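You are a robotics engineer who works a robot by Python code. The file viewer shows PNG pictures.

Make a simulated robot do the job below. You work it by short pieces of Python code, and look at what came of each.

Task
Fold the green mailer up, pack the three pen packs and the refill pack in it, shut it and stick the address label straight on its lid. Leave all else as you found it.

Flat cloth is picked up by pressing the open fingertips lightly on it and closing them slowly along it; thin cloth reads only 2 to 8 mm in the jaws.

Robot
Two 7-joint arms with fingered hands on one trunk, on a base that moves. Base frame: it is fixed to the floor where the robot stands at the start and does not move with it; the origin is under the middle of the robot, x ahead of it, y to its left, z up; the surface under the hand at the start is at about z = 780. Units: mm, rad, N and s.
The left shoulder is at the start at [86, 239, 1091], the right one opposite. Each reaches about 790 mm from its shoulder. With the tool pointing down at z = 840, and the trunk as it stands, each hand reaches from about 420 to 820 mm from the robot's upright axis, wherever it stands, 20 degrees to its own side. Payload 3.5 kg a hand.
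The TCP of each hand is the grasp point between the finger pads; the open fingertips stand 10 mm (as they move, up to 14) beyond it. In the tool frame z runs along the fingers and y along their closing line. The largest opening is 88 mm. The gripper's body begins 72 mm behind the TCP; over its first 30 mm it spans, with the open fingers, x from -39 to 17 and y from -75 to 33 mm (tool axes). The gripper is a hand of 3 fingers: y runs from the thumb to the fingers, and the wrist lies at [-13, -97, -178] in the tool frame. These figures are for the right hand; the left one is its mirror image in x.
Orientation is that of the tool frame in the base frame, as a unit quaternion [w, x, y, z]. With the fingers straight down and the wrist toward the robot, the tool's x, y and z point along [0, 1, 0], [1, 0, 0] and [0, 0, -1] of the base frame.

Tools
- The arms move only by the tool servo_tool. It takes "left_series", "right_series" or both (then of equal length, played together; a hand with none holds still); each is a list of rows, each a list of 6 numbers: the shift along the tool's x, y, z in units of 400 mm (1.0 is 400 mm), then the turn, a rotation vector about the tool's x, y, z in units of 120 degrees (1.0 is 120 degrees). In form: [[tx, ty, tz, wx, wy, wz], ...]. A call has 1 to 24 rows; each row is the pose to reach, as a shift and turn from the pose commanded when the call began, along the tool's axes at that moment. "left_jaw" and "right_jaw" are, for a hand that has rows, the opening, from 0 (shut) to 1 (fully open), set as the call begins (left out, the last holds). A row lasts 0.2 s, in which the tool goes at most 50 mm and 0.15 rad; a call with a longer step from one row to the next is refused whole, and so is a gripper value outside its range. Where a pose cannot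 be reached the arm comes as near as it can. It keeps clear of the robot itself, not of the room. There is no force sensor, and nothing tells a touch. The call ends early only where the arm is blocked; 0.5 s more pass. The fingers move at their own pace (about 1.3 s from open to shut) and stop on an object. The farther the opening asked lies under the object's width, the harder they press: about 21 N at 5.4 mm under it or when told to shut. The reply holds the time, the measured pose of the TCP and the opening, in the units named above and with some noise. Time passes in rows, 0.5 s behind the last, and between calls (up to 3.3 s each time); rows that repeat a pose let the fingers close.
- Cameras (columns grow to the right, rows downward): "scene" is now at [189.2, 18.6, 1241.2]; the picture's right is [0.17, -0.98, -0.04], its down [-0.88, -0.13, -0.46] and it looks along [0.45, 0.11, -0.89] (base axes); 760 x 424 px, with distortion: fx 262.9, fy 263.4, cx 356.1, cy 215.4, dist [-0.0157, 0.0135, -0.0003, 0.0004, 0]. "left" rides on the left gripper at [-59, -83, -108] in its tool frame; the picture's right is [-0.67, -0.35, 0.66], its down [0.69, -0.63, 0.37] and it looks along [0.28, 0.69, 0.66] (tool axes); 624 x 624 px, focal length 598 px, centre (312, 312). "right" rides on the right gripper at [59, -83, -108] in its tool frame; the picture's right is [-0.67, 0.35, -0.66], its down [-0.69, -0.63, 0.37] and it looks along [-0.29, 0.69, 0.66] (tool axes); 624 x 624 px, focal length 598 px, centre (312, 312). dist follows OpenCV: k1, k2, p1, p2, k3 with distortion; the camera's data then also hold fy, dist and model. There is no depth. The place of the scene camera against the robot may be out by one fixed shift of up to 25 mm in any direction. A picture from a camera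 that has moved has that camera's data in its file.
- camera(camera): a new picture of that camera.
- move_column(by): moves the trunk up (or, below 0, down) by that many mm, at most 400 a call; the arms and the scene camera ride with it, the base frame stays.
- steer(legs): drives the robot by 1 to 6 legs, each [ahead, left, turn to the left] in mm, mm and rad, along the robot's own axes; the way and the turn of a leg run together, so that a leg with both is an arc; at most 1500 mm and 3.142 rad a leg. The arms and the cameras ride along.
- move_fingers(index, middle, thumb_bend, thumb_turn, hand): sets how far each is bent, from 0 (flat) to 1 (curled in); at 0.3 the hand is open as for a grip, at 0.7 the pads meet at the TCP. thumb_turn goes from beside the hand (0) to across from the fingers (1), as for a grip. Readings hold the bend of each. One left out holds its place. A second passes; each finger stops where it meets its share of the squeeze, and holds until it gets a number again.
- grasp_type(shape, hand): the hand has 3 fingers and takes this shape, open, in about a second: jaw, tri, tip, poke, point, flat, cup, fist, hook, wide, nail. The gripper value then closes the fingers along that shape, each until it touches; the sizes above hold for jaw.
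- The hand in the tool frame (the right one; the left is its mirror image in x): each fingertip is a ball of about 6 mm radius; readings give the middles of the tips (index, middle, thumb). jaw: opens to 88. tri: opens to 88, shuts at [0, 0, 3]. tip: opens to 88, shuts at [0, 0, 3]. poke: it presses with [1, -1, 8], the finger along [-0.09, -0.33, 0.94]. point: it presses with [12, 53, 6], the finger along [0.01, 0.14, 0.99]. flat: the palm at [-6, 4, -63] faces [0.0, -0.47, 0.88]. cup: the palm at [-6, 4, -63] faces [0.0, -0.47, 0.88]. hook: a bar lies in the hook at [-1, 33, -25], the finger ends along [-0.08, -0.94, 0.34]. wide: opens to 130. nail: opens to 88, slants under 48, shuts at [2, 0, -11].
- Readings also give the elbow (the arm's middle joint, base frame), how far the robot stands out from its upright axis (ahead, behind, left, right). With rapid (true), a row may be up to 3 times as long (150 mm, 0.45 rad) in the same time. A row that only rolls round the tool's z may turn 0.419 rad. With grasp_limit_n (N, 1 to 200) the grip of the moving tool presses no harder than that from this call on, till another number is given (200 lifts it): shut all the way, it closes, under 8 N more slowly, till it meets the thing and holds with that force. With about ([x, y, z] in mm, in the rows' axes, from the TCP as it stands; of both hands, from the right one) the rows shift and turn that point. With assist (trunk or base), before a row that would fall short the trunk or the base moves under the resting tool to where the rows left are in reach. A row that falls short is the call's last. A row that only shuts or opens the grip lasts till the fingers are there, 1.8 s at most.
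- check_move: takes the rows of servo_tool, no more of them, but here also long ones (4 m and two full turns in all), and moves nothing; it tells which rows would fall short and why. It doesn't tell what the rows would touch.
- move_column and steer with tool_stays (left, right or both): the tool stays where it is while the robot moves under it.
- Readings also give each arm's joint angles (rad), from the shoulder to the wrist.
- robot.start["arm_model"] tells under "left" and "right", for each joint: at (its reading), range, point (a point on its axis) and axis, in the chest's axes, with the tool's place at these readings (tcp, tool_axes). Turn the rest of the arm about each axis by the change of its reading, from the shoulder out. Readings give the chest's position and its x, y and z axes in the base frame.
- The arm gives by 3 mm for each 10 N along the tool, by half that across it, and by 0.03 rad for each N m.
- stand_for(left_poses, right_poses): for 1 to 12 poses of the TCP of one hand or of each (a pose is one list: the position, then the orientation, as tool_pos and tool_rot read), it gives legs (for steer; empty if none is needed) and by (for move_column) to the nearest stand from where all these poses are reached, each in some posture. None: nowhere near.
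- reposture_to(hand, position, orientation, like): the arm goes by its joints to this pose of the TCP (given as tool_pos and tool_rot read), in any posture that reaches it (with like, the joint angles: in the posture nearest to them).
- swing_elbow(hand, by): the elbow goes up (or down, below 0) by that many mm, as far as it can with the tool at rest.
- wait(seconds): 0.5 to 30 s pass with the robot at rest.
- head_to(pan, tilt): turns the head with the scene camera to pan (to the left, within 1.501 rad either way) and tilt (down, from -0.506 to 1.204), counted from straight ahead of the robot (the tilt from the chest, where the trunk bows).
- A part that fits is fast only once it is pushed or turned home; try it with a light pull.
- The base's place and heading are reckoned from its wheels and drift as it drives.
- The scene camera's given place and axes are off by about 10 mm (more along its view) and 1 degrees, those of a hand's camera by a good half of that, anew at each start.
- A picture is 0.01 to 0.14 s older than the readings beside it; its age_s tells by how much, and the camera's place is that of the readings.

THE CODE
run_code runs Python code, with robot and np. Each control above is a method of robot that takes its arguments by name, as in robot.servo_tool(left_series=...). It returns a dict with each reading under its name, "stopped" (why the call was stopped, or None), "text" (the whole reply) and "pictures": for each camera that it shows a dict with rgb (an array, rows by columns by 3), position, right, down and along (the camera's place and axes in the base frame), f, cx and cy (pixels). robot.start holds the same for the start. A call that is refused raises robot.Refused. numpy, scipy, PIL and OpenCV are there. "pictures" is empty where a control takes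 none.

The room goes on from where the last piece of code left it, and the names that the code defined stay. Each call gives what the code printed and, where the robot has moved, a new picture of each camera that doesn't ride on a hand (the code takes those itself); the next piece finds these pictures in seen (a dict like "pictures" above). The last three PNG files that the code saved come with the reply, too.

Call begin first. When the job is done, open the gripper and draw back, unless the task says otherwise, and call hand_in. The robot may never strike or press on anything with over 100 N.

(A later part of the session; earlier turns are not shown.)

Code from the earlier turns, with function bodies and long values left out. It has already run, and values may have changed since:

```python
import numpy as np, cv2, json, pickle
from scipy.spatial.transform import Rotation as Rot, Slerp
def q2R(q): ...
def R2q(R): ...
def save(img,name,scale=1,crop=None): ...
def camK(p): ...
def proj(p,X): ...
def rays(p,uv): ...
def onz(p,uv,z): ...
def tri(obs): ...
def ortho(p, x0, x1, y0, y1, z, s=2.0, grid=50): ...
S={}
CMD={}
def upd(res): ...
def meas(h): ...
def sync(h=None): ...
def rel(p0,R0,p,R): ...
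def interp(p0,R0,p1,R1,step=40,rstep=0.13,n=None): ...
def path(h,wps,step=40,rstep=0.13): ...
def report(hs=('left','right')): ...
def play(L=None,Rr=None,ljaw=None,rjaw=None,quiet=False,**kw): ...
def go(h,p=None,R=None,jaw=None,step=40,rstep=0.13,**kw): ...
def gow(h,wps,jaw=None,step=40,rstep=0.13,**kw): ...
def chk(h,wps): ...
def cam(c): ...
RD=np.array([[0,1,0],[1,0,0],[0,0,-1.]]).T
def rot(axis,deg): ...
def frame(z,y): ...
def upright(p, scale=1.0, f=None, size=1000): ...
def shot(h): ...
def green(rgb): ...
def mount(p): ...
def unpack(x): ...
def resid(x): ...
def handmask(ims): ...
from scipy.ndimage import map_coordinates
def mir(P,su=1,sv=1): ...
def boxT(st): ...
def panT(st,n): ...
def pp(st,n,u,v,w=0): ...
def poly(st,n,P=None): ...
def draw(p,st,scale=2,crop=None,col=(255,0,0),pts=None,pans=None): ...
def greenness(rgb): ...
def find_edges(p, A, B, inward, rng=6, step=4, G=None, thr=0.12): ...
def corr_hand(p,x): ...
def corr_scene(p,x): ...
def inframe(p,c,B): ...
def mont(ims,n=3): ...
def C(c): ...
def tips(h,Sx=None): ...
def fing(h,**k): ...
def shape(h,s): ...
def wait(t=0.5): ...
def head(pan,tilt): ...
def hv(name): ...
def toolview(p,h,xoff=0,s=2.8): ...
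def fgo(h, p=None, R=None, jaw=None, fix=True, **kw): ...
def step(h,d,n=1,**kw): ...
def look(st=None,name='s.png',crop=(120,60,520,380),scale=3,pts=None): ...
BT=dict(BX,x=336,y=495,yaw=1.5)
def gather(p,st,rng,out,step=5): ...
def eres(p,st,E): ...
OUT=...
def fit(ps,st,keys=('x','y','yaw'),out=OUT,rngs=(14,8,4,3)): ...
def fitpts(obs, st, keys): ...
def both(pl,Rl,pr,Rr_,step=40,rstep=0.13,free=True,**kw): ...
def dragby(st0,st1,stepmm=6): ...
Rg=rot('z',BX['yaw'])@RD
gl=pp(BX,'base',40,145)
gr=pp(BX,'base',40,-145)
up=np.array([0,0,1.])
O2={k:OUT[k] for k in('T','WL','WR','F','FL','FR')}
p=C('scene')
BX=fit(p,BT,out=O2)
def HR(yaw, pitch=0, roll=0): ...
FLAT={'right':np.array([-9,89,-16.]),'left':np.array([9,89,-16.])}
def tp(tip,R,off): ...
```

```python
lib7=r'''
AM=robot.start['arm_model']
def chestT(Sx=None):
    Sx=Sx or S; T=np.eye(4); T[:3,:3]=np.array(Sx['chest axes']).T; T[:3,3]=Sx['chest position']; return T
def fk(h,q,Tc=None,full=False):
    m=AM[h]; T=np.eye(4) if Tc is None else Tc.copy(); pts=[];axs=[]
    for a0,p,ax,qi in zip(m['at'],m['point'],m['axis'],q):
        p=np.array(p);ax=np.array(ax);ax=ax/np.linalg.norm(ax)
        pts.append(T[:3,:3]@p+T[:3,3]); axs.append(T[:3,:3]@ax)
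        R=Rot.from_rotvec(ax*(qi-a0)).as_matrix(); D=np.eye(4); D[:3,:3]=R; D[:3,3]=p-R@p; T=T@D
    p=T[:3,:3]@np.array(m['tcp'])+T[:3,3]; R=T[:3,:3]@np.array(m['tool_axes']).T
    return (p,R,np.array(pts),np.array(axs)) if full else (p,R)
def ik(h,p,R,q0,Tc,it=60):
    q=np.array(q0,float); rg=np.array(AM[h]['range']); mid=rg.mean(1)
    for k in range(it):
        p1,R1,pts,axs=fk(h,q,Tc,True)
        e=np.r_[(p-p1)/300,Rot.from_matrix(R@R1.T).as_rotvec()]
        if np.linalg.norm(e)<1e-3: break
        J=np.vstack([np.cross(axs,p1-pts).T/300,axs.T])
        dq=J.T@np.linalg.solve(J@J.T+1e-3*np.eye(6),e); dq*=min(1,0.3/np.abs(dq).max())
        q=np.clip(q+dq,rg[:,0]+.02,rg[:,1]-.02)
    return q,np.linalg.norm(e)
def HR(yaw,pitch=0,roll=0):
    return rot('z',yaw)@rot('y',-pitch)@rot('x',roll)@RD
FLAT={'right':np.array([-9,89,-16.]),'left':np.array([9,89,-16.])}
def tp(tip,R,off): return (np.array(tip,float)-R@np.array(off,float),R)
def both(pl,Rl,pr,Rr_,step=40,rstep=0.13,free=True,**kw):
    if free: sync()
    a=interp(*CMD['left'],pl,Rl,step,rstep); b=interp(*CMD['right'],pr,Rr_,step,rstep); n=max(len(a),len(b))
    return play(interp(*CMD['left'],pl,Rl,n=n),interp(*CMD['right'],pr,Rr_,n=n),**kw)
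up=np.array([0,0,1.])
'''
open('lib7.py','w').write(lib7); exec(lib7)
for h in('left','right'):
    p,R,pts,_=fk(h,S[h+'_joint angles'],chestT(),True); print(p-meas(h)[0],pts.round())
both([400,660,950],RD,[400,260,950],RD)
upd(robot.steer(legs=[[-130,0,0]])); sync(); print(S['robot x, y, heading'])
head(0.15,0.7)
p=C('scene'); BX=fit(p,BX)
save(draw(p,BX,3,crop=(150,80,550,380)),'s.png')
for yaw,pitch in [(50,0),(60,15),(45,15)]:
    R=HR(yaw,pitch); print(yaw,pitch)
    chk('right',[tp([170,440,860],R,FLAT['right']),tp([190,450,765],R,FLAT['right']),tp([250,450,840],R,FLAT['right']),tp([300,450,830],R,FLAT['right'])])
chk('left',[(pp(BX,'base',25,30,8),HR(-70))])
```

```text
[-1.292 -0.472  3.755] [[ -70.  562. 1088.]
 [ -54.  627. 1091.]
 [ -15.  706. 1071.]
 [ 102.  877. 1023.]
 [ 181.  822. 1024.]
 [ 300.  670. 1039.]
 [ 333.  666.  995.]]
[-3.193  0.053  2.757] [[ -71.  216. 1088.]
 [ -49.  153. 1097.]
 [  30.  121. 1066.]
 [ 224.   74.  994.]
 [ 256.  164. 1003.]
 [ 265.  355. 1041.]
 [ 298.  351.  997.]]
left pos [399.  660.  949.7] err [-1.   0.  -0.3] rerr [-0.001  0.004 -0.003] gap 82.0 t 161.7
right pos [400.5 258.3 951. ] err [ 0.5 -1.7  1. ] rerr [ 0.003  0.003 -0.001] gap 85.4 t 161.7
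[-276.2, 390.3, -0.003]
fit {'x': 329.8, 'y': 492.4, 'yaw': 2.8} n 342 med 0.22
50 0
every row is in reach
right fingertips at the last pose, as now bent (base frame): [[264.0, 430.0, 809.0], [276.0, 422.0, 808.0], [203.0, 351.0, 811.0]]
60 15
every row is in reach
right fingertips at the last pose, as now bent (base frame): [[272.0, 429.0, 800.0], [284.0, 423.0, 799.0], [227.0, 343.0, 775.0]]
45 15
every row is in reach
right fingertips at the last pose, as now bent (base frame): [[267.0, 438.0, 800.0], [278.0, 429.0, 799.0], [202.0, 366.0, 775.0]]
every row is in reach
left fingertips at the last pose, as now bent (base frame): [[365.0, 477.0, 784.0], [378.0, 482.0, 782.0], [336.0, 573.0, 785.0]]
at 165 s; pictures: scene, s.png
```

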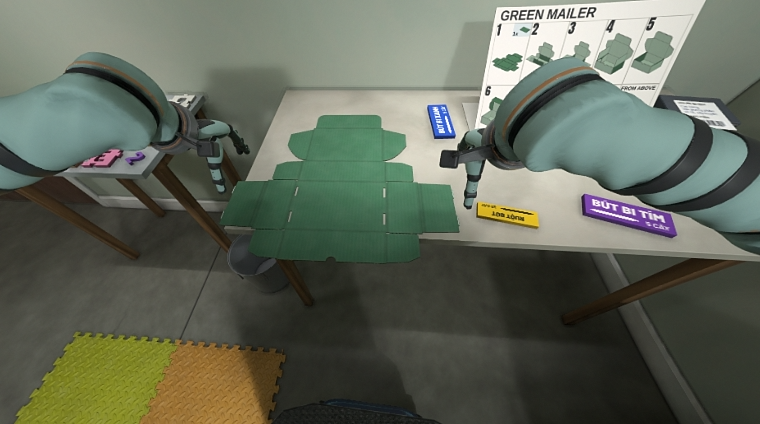

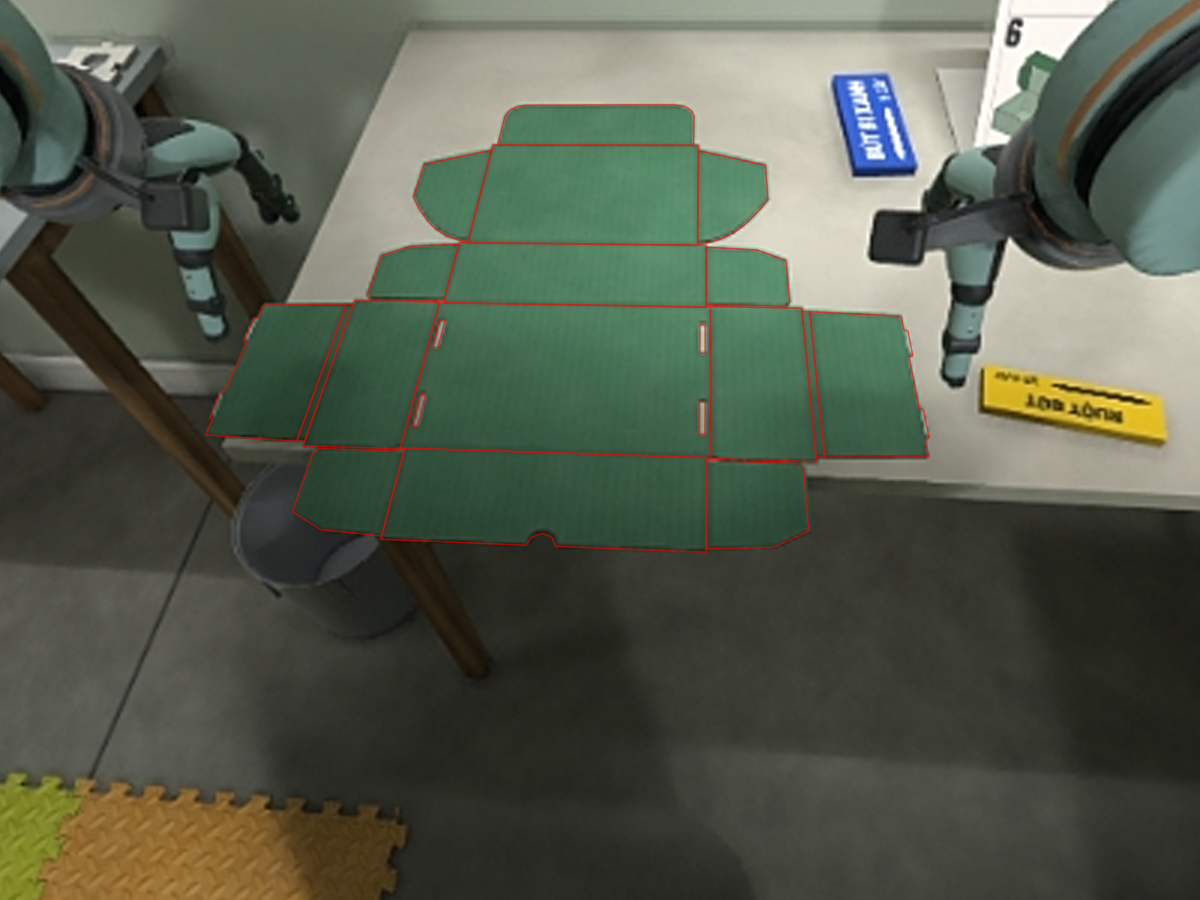

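```python
shape('right','flat')
def hold(h,pt,R,press=2.0,above=50):
    # set the open fingertips on a flat point
    pt=np.array(pt,float)
    fgo(h,pt+up*above,R,fix=False); fgo(h,pt+up*16,R)
    tz=tips(h)[:,2].min()-6
    step(h,[0,0,pt[2]-tz-press],n=3); report([h])
hold('left',pp(BX,'base',25,30),HR(-70),press=3)
RF=HR(40,15)
def ftip(th,v=-45,r=60,d=7.5): return pp(dict(BX,F=th),'F',-74.3-r,v,-d)
fgo('right',*tp(pp(BX,'base',-185,-70,90),RF,FLAT['right']),fix=False)
fgo('right',*tp(pp(BX,'base',-180,-70,-22),RF,FLAT['right']))
gow('right',[tp(pp(BX,'base',-134,-45,-22),RF,FLAT['right'])],step=15)
gow('right',[tp(ftip(t),RF,FLAT['right']) for t in range(0,46,5)])
pa=look(dict(BX,F=45),'a.png',crop=(150,80,550,380))
gow('right',[tp(ftip(t),RF,FLAT['right']) for t in range(50,91,5)])
pb=look(dict(BX,F=90),'b.png',crop=(150,80,550,380))
```

```text
left pos [354.4 525.1 830.6] err [ 1.2  1.5 -1.1] rerr [-0.003  0.004  0.005] gap 82.0 t 168.7
left pos [355.6 523.7 797.3] err [ 2.4  0.1 -0.4] rerr [-0.001  0.008  0.005] gap 82.0 t 170.4
left pos [354.8 524.9 791.5] err [1.6 1.3 1.5] rerr [-0.005  0.005  0.005] gap 81.9 t 171.5
right pos [ 80.9 367.7 831.4] err [ 0.9  0.2 -1.8] rerr [-0.006  0.011 -0.01 ] gap 0.0 t 174.2
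right pos [ 84.  367.8 721.3] err [-1.   0.   0.1] rerr [ 0.002 -0.    -0.002] gap 0.0 t 176.6
right pos [130.9 393.5 722.1] err [ 1.2 -1.5  0.9] rerr [ 0.002 -0.    -0.002] gap 0.0 t 178.0
right pos [139.7 394.2 780. ] err [-2.  -1.4 -0.3] rerr [ 0.001 -0.002 -0.001] gap 0.0 t 180.6
right pos [179.9 399.2 803.5] err [-1.9  1.6  0.3] rerr [ 0.001 -0.001  0.004] gap 0.0 t 183.5
at 184 s; pictures: scene, a.png, b.png
```

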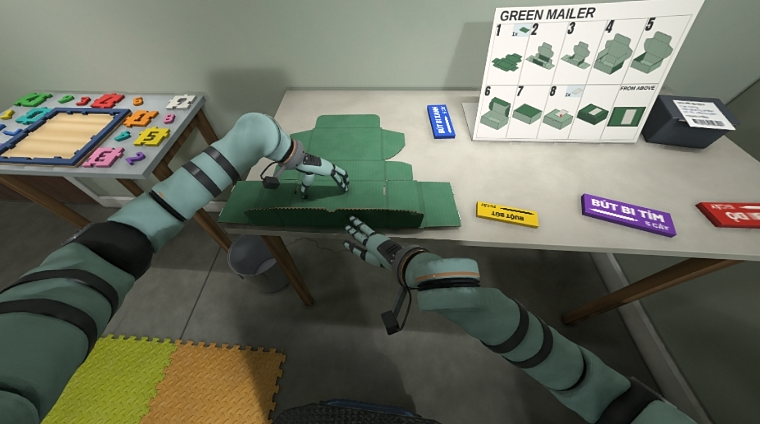

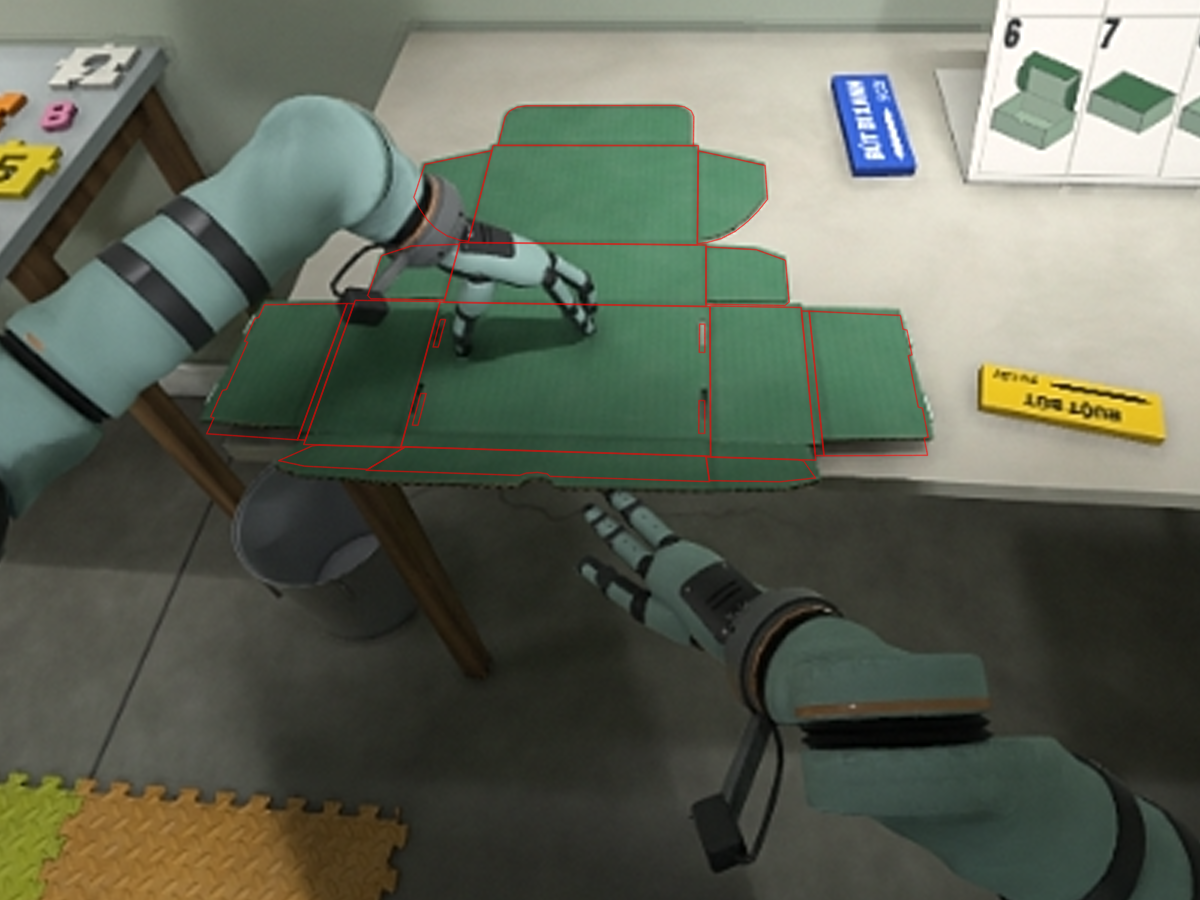

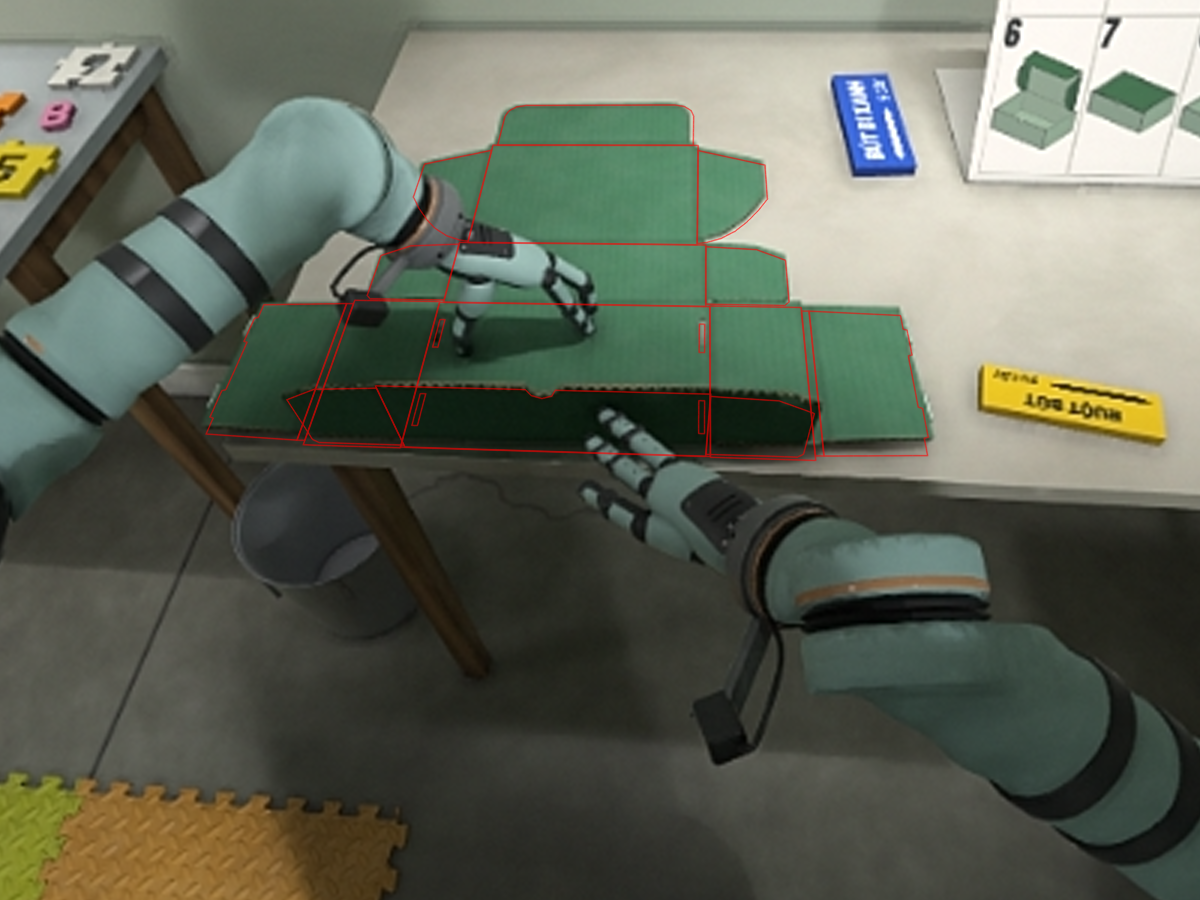

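```python
report(); print(tips('left'),S['left_bend'],tips('right'),S['right_bend'])
step('right',[-60,-20,0],n=8); wait(1)
report(); print(tips('left'))
pc=look(dict(BX,F=70),'a.png',crop=(150,80,550,380))
a=C('left'); b=C('right')
save(np.hstack([draw(a,dict(BX,F=70),1.3),draw(b,dict(BX,F=70),1.3)]),'b.png')
```

```text
left pos [356.5 525.9 794.2] err [3.3 2.3 4.2] rerr [ 0.001 -0.004  0.009] gap 80.0 t 183.5
right pos [179.9 399.2 803.5] err [-1.9  1.6  0.3] rerr [ 0.001 -0.001  0.004] gap 0.0 t 183.5
[[369.294 477.728 792.316]
 [383.323 481.907 791.374]
 [339.057 570.836 793.063]] [0.3, 0.3, 0.38, 0.97] [[227.952 452.807 840.208]
 [247.025 445.628 841.424]
 [185.242 448.495 853.574]] [0.02, 0.0, 0.7, 0.0]
left pos [354.6 524.8 792.4] err [1.4 1.2 2.4] rerr [-0.008 -0.003  0.009] gap 83.1 t 188.8
right pos [122.1 377.1 803.6] err [ 0.3 -0.5  0.4] rerr [ 0.005 -0.002 -0.   ] gap 0.0 t 188.8
[[367.392 476.614 790.906]
 [380.673 481.357 789.715]
 [336.724 571.168 791.191]]
at 189 s; pictures: scene, a.png, b.png
```

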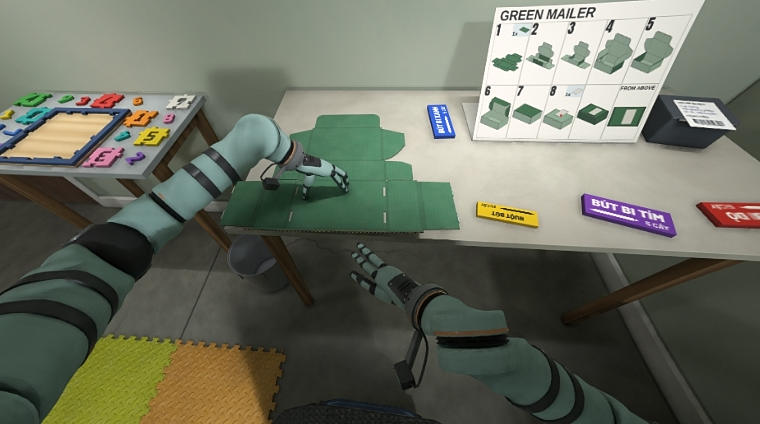

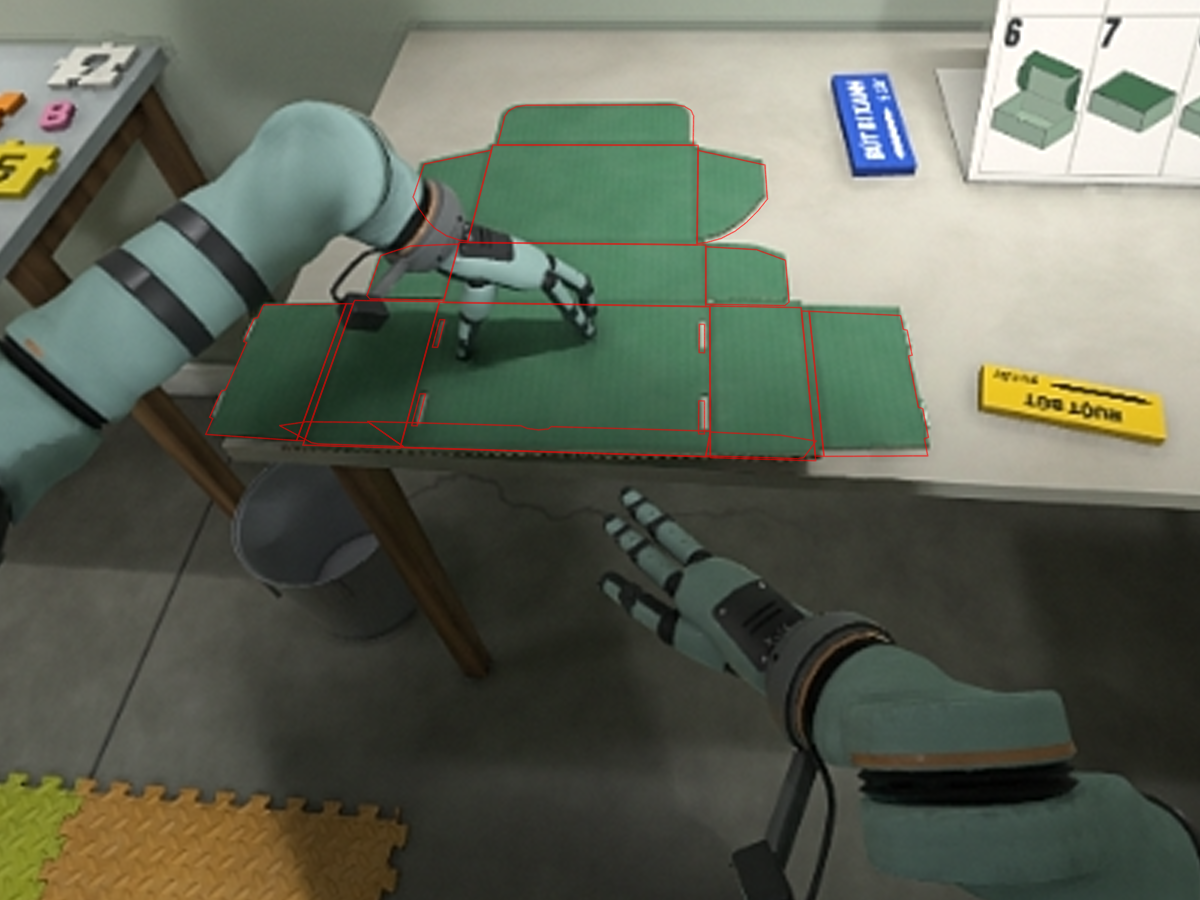

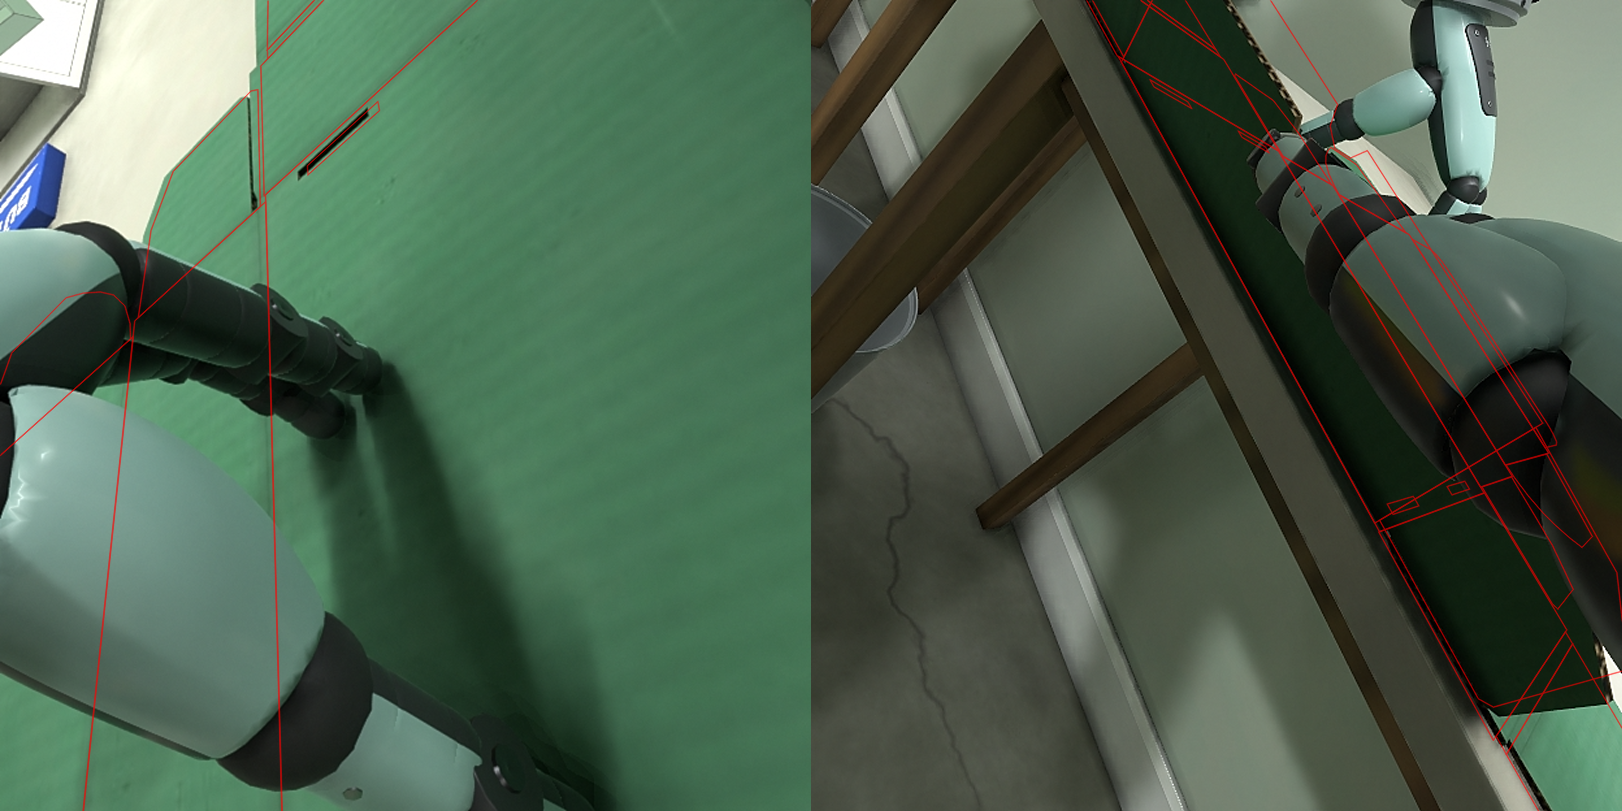

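```python
step('left',[0,0,-4],n=2); report(['left']); print(tips('left'))
BX['x']+=2.5; BX['F']=56
gow('right',[tp(ftip(48),RF,FLAT['right'])],step=12)
gow('right',[tp(ftip(t),RF,FLAT['right']) for t in range(50,121,5)])
report(['left']); print(tips('left'),tips('right'))
pb=look(dict(BX,F=120),'a.png',crop=(190,130,500,290),scale=4)
gow('right',[tp(ftip(t),RF,FLAT['right']) for t in range(115,65,-5)])
pc=look(dict(BX,F=90),'b.png',crop=(190,130,500,290),scale=4)
```

```text
left pos [356.3 527.  790.4] err [3.1 3.4 4.4] rerr [-0.013 -0.008  0.013] gap 87.3 t 189.8
[[369.289 478.858 789.22 ]
 [381.343 482.334 788.177]
 [337.509 574.397 788.64 ]]
right pos [144.1 394.8 783.4] err [-2.1 -0.9  0.6] rerr [ 0.001 -0.002 -0.001] gap 0.0 t 191.2
right pos [213.3 399.2 799.9] err [-2.  0.  1.] rerr [ 0.003 -0.006  0.006] gap 0.0 t 194.7
left pos [356.1 525.8 790.3] err [2.9 2.2 4.3] rerr [-0.014 -0.011  0.009] gap 82.8 t 194.7
[[368.903 477.605 789.227]
 [382.042 482.173 787.802]
 [338.358 572.961 789.134]] [[261.239 451.649 836.592]
 [282.657 445.974 844.152]
 [218.865 447.853 850.944]]
right pos [163.2 397.5 798.5] err [-1.1  0.9  1.5] rerr [ 0.002 -0.005 -0.003] gap 0.0 t 197.2
at 197 s; pictures: scene, a.png, b.png
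```

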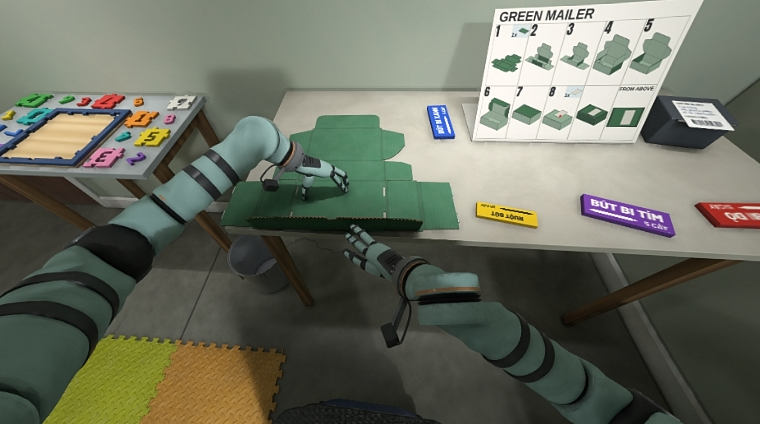

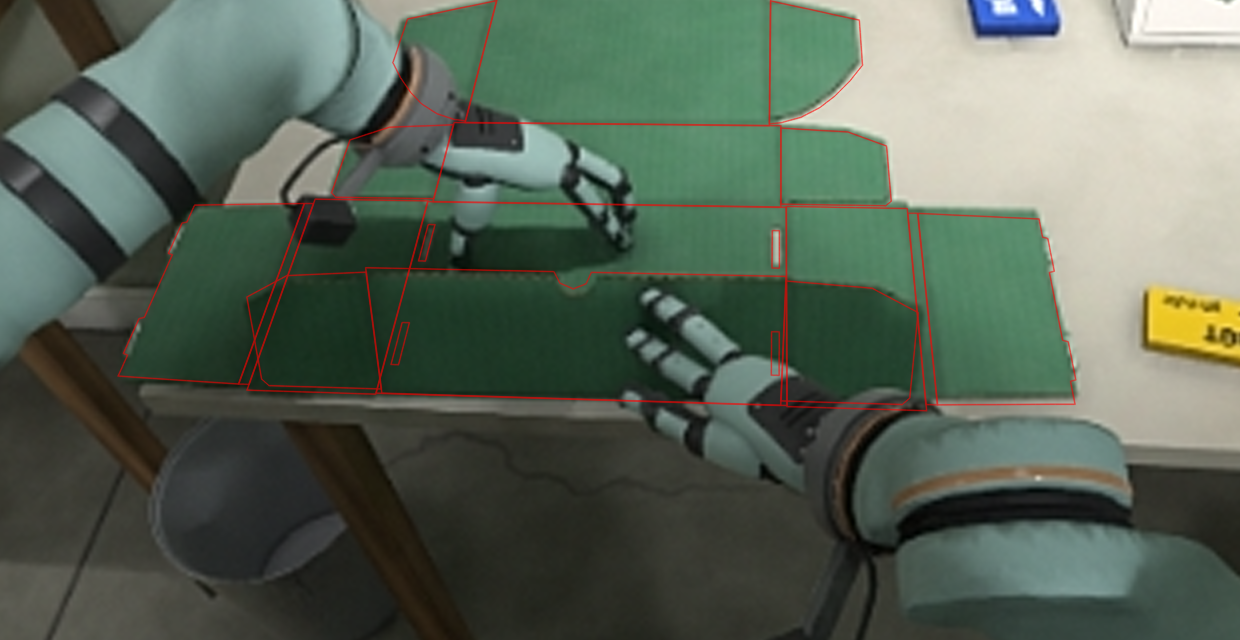

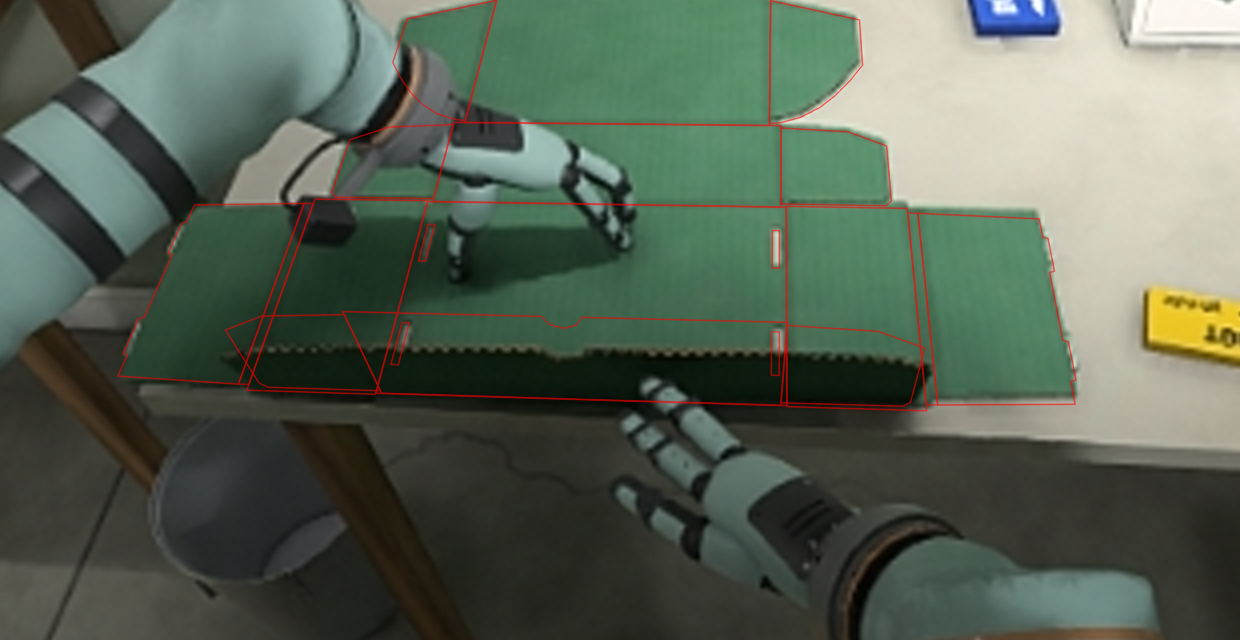

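```python
def px(x,y,crop,scale): return ((x+0.5)/scale-0.5+crop[0],(y+0.5)/scale-0.5+crop[1])
def topangle(p,st,n='F',lo=60,hi=130,pts=None):
    # angle at which the wall's top edge best fits a light-to-dark step
    g=p['rgb'][...,1].astype(np.float32); best=[]
    for a in np.arange(lo,hi,0.5):
        s={**st,n:a}; X=np.array([pp(s,n,-149.5,v,-0.7) for v in list(range(-100,-20,4))+list(range(20,100,4))]); uv=proj(p,X)
        d=map_coordinates(g,[uv[:,1]-1.2,uv[:,0]],order=1)-map_coordinates(g,[uv[:,1]+1.2,uv[:,0]],order=1)
        best.append((np.median(d),a))
    return max(best)
BX=fit(pc,BX,out={k:OUT[k] for k in('T','WR','BR','IL','IR')},rngs=(4,3))
print(topangle(pb,BX),topangle(pc,BX))
step('right',[-15,0,0]); wait(10); p=C('scene'); print('after 10 s',topangle(p,BX))
gow('right',[tp(ftip(t),RF,FLAT['right']) for t in range(65,121,5)])
wait(10); p=C('scene'); print('held',topangle(p,BX))
gow('right',[tp(ftip(t),RF,FLAT['right']) for t in range(115,60,-5)])
p=look(dict(BX,F=90),'b.png',crop=(190,130,500,290),scale=4); print('after hold',topangle(p,BX))
```

```text
fit {'x': 333.2, 'y': 491.8, 'yaw': 3.8} n 183 med 0.17
(np.float32(7.818428), np.float64(112.5)) (np.float32(64.03277), np.float64(75.0))
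after 10 s (np.float32(60.899597), np.float64(75.0))
right pos [216.4 397.1 800.6] err [-0.6 -0.7  1.7] rerr [ 0.001 -0.005  0.006] gap 0.0 t 212.9
held (np.float32(7.8193245), np.float64(112.0))
right pos [159.6 393.9 796.1] err [-1.9 -0.2  1.7] rerr [ 0.002 -0.003 -0.   ] gap 0.0 t 226.3
after hold (np.float32(52.194344), np.float64(91.0))
at 226 s; pictures: scene, b.png
```

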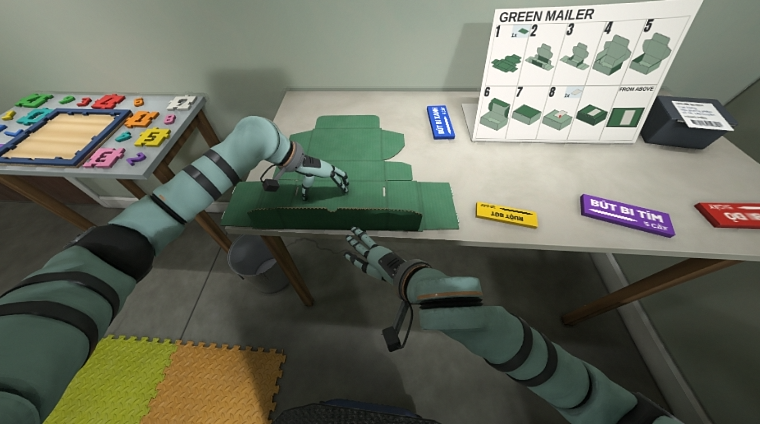

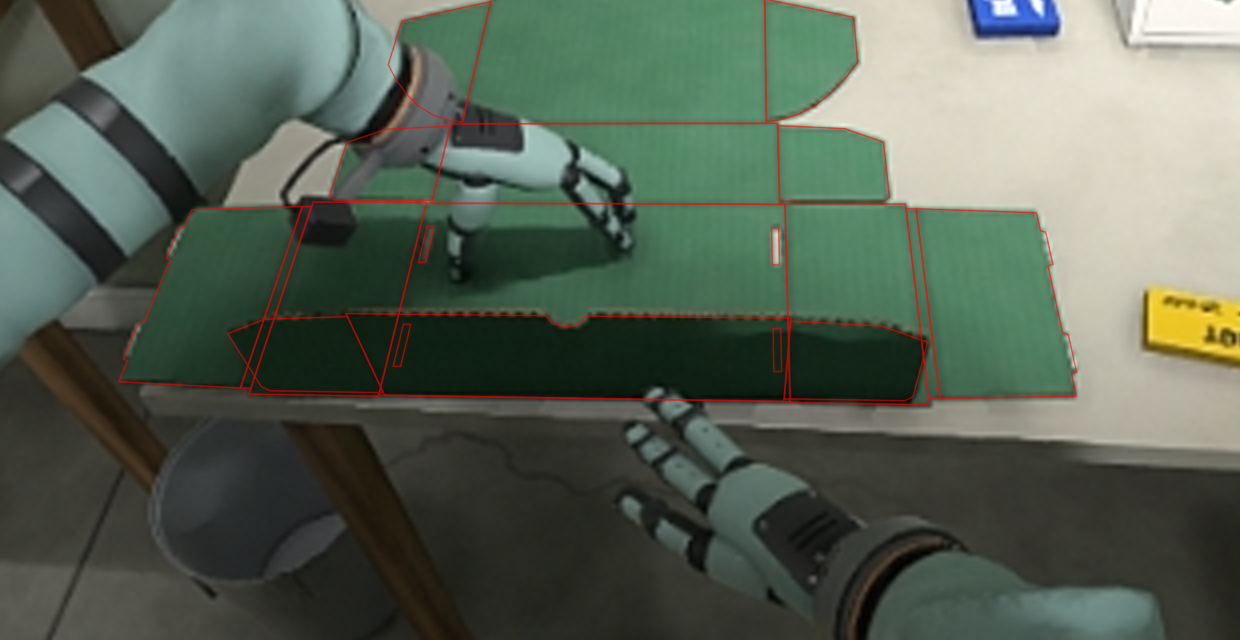

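```python
BX['F']=91
step('right',[-20,-10,110],n=4); step('left',[0,0,130],n=5)
both([250,640,960],HR(-20),[260,200,930],HR(50,0))
upd(robot.steer(legs=[[150,0,0]])); sync(); print(S['robot x, y, heading'])
head(0.15,0.75)
p=C('scene'); O3={k:OUT[k] for k in('T','WL','WR','BL','BR','IL','IR')}; BX=fit(p,BX,out=O3); print(topangle(p,BX))
save(draw(p,BX,3,crop=(150,60,550,360)),'s.png')
chk('left',[(pp(BX,'F',-125,40,0),HR(BX['yaw'],-10)),(pp(BX,'F',-125,40,0)+[-25,0,0],HR(BX['yaw'],-10))])
for yaw,pitch in [(70,15),(90,15)]:
    R=HR(yaw,pitch); print(yaw,pitch)
    chk('right',[tp(pp(dict(BX,B=t),'WR',238,-150,-8),R,FLAT['right']) for t in (6,20,45,70,90,110,135)])
chk('left',[tp(pp(BX,'base',15,50,6),HR(-90,12),FLAT['left'])])
```

```text
left pos [251.7 643.6 959.8] err [ 1.7  3.6 -0.2] rerr [ 0.004  0.008 -0.006] gap 81.5 t 234.1
right pos [261.8 198.9 932.1] err [ 1.8 -1.1  2.1] rerr [-0.003  0.003  0.   ] gap 0.0 t 234.1
[-128.8, 384.8, -0.008]
fit {'x': 334.4, 'y': 490.6, 'yaw': 3.8} n 234 med 0.17
(np.float32(62.055313), np.float64(91.5))
every row is in reach
left fingertips at the last pose, as now bent (base frame): [[285.0, 522.0, 824.0], [283.0, 536.0, 822.0], [186.0, 521.0, 842.0]]
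70 15
every row is in reach
right fingertips at the last pose, as now bent (base frame): [[289.0, 333.0, 901.0], [309.0, 337.0, 903.0], [254.0, 308.0, 915.0]]
90 15
right hand would fall short: row 1, 2, 3 (row 1: the arm is stretched; short by 56.0 mm and 0.157 rad; another posture of the arm reaches the last pose; with assist the robot looks for a place from which the rows are in reach)
right fingertips at the last pose, as now bent (base frame): [[291.0, 326.0, 901.0], [309.0, 337.0, 903.0], [267.0, 291.0, 915.0]]
every row is in reach
left fingertips at the last pose, as now bent (base frame): [[334.0, 574.0, 764.0], [348.0, 573.0, 762.0], [340.0, 672.0, 744.0]]
at 239 s; pictures: scene, s.png
```

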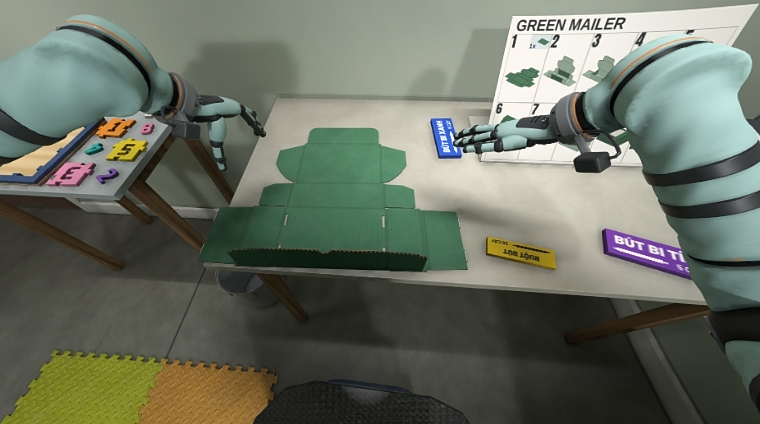

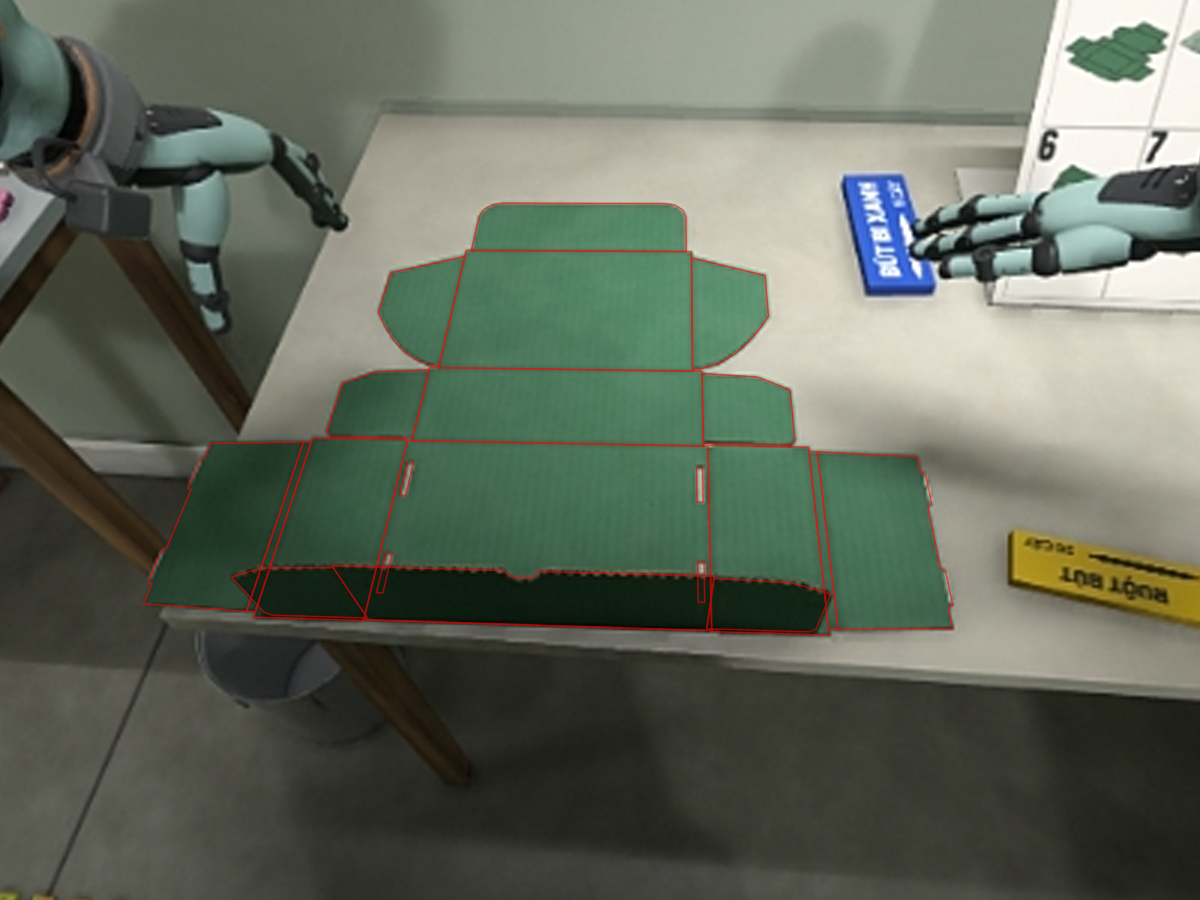

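```python
ims=[]
for tb,tt in [(0,0),(1,0),(0.3,0.4),(1,0.5),(1,1),(0.3,0)]:
    fing('right',thumb_bend=tb,thumb_turn=tt); wait(0.5); print(tb,tt,S['right_bend'],S['right_fingertips'])
    p=C('scene'); ims.append(draw(p,None,3,crop=(440,80,640,200),pts=tips('right')))
save(mont(ims,3),'a.png')
```

```text
0 0 [0.01, 0.01, 0.13, 0.01] [[9.4, 79.7, -18.1], [-8.8, 88.9, -16.9], [91.2, -35.0, -73.0]]
1 0 [0.0, 0.01, 0.99, 0.22] [[9.6, 79.6, -19.1], [-8.8, 88.9, -16.9], [36.7, 36.1, -42.8]]
0.3 0.4 [0.0, 0.01, 0.3, 0.39] [[9.6, 79.6, -19.1], [-8.8, 88.9, -16.9], [69.9, -44.7, -26.1]]
1 0.5 [0.0, 0.01, 0.98, 0.23] [[9.6, 79.6, -19.1], [-8.8, 88.9, -16.9], [35.4, 25.4, -24.0]]
1 1 [0.0, 0.01, 1.0, 0.07] [[9.6, 79.6, -19.1], [-8.8, 88.9, -16.9], [29.7, 32.4, -40.3]]
0.3 0 [0.0, 0.01, 0.29, 0.01] [[9.6, 79.6, -19.1], [-8.8, 88.9, -16.9], [91.1, -24.3, -67.2]]
at 254 s; pictures: scene, a.png
```

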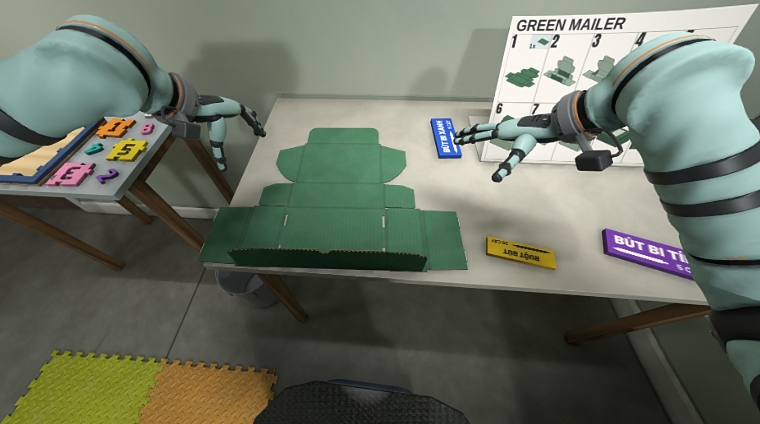

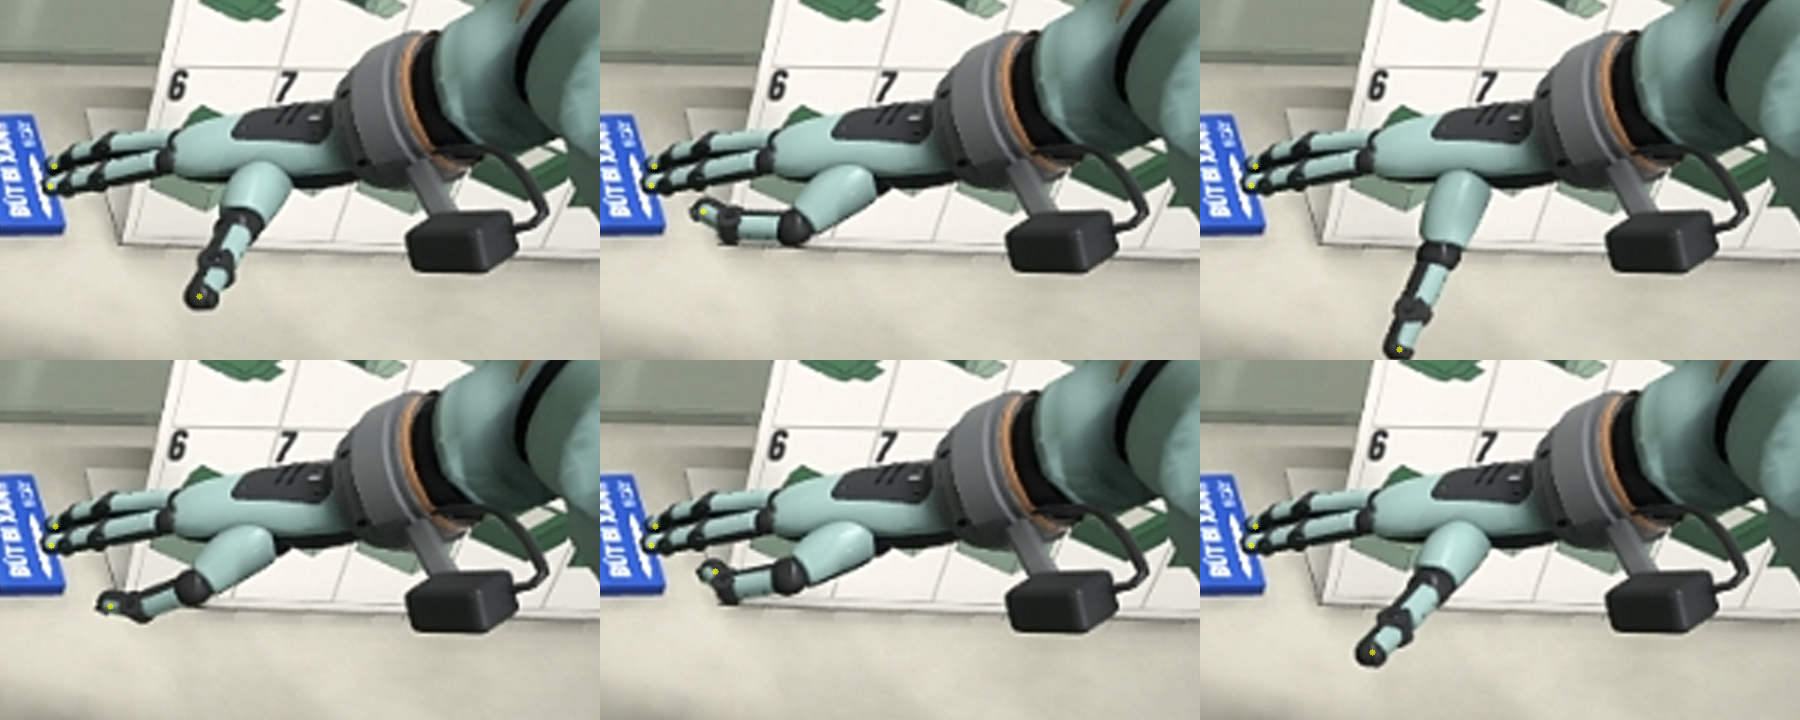

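```python
fing('right',thumb_bend=0,thumb_turn=0)
IDX={'right':np.array([9.6,80,-19.]),'left':np.array([-9.6,80,-19.])}
RW=HR(72,12)
fgo('right',*tp(pp(BX,'base',232,-205,45),RW,IDX['right']))
print(tips('right'))
Rp=HR(BX['yaw'],-10)
g=pp(BX,'F',-122,40,0)
fgo('left',g+up*70,Rp,jaw=0.55)
fgo('left',g,Rp,step=15)
go('left',jaw=0,grasp_limit_n=15); wait(0.5)
print(S['left_finger_gap'],S['left_fingertips'])
def arc(h,c,ax,degs,turn=1.0,shift=(0,0,0)):
    p,R=CMD[h]; c=np.array(c,float)
    return [(c+rot(ax,d)@(p-c)+np.array(shift)*min(1,(i+1)/2),rot(ax,d*turn)@R) for i,d in enumerate(degs)]
vax=boxT(BX)[:3,1]
P_before=CMD['left']
play(L=arc('left',pp(BX,'base',-74.3,0,-1),vax,np.arange(-2,-23,-2),turn=0.6,shift=(0,0,-0.7)))
p=look(BX,crop=(150,60,550,360))
b=C('right'); save(draw(b,BX,1.3),'b.png')
```

```text
right pos [563.6 229.6 793.6] err [-1.9  2.   2.1] rerr [-0.     0.003  0.001] gap 138.4 t 259.7
[[577.298 302.858 828.796]
 [597.745 306.286 828.524]
 [462.329 206.803 858.578]]
left pos [259.2 526.4 899.1] err [ 0.7  0.7 -0.3] rerr [ 0.001 -0.    -0.   ] gap 48.0 t 263.0
left pos [258.6 524.7 829.1] err [ 0.1 -1.  -0.3] rerr [ 0.004 -0.    -0.001] gap 48.0 t 264.4
left pos [258.6 524.6 829.4] err [ 0.1 -1.1  0. ] rerr [ 0.001 -0.    -0.   ] gap 0.0 t 266.5
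0.0 [[-4.7, 1.9, 2.9], [9.0, 2.3, 3.4], [-0.3, -8.6, 1.8]]
left pos [245.5 522.4 828.1] err [ 5.3 -2.1  2.6] rerr [-0.005  0.06   0.007] gap 0.0 t 269.4
at 269 s; pictures: scene, s.png, b.png
```

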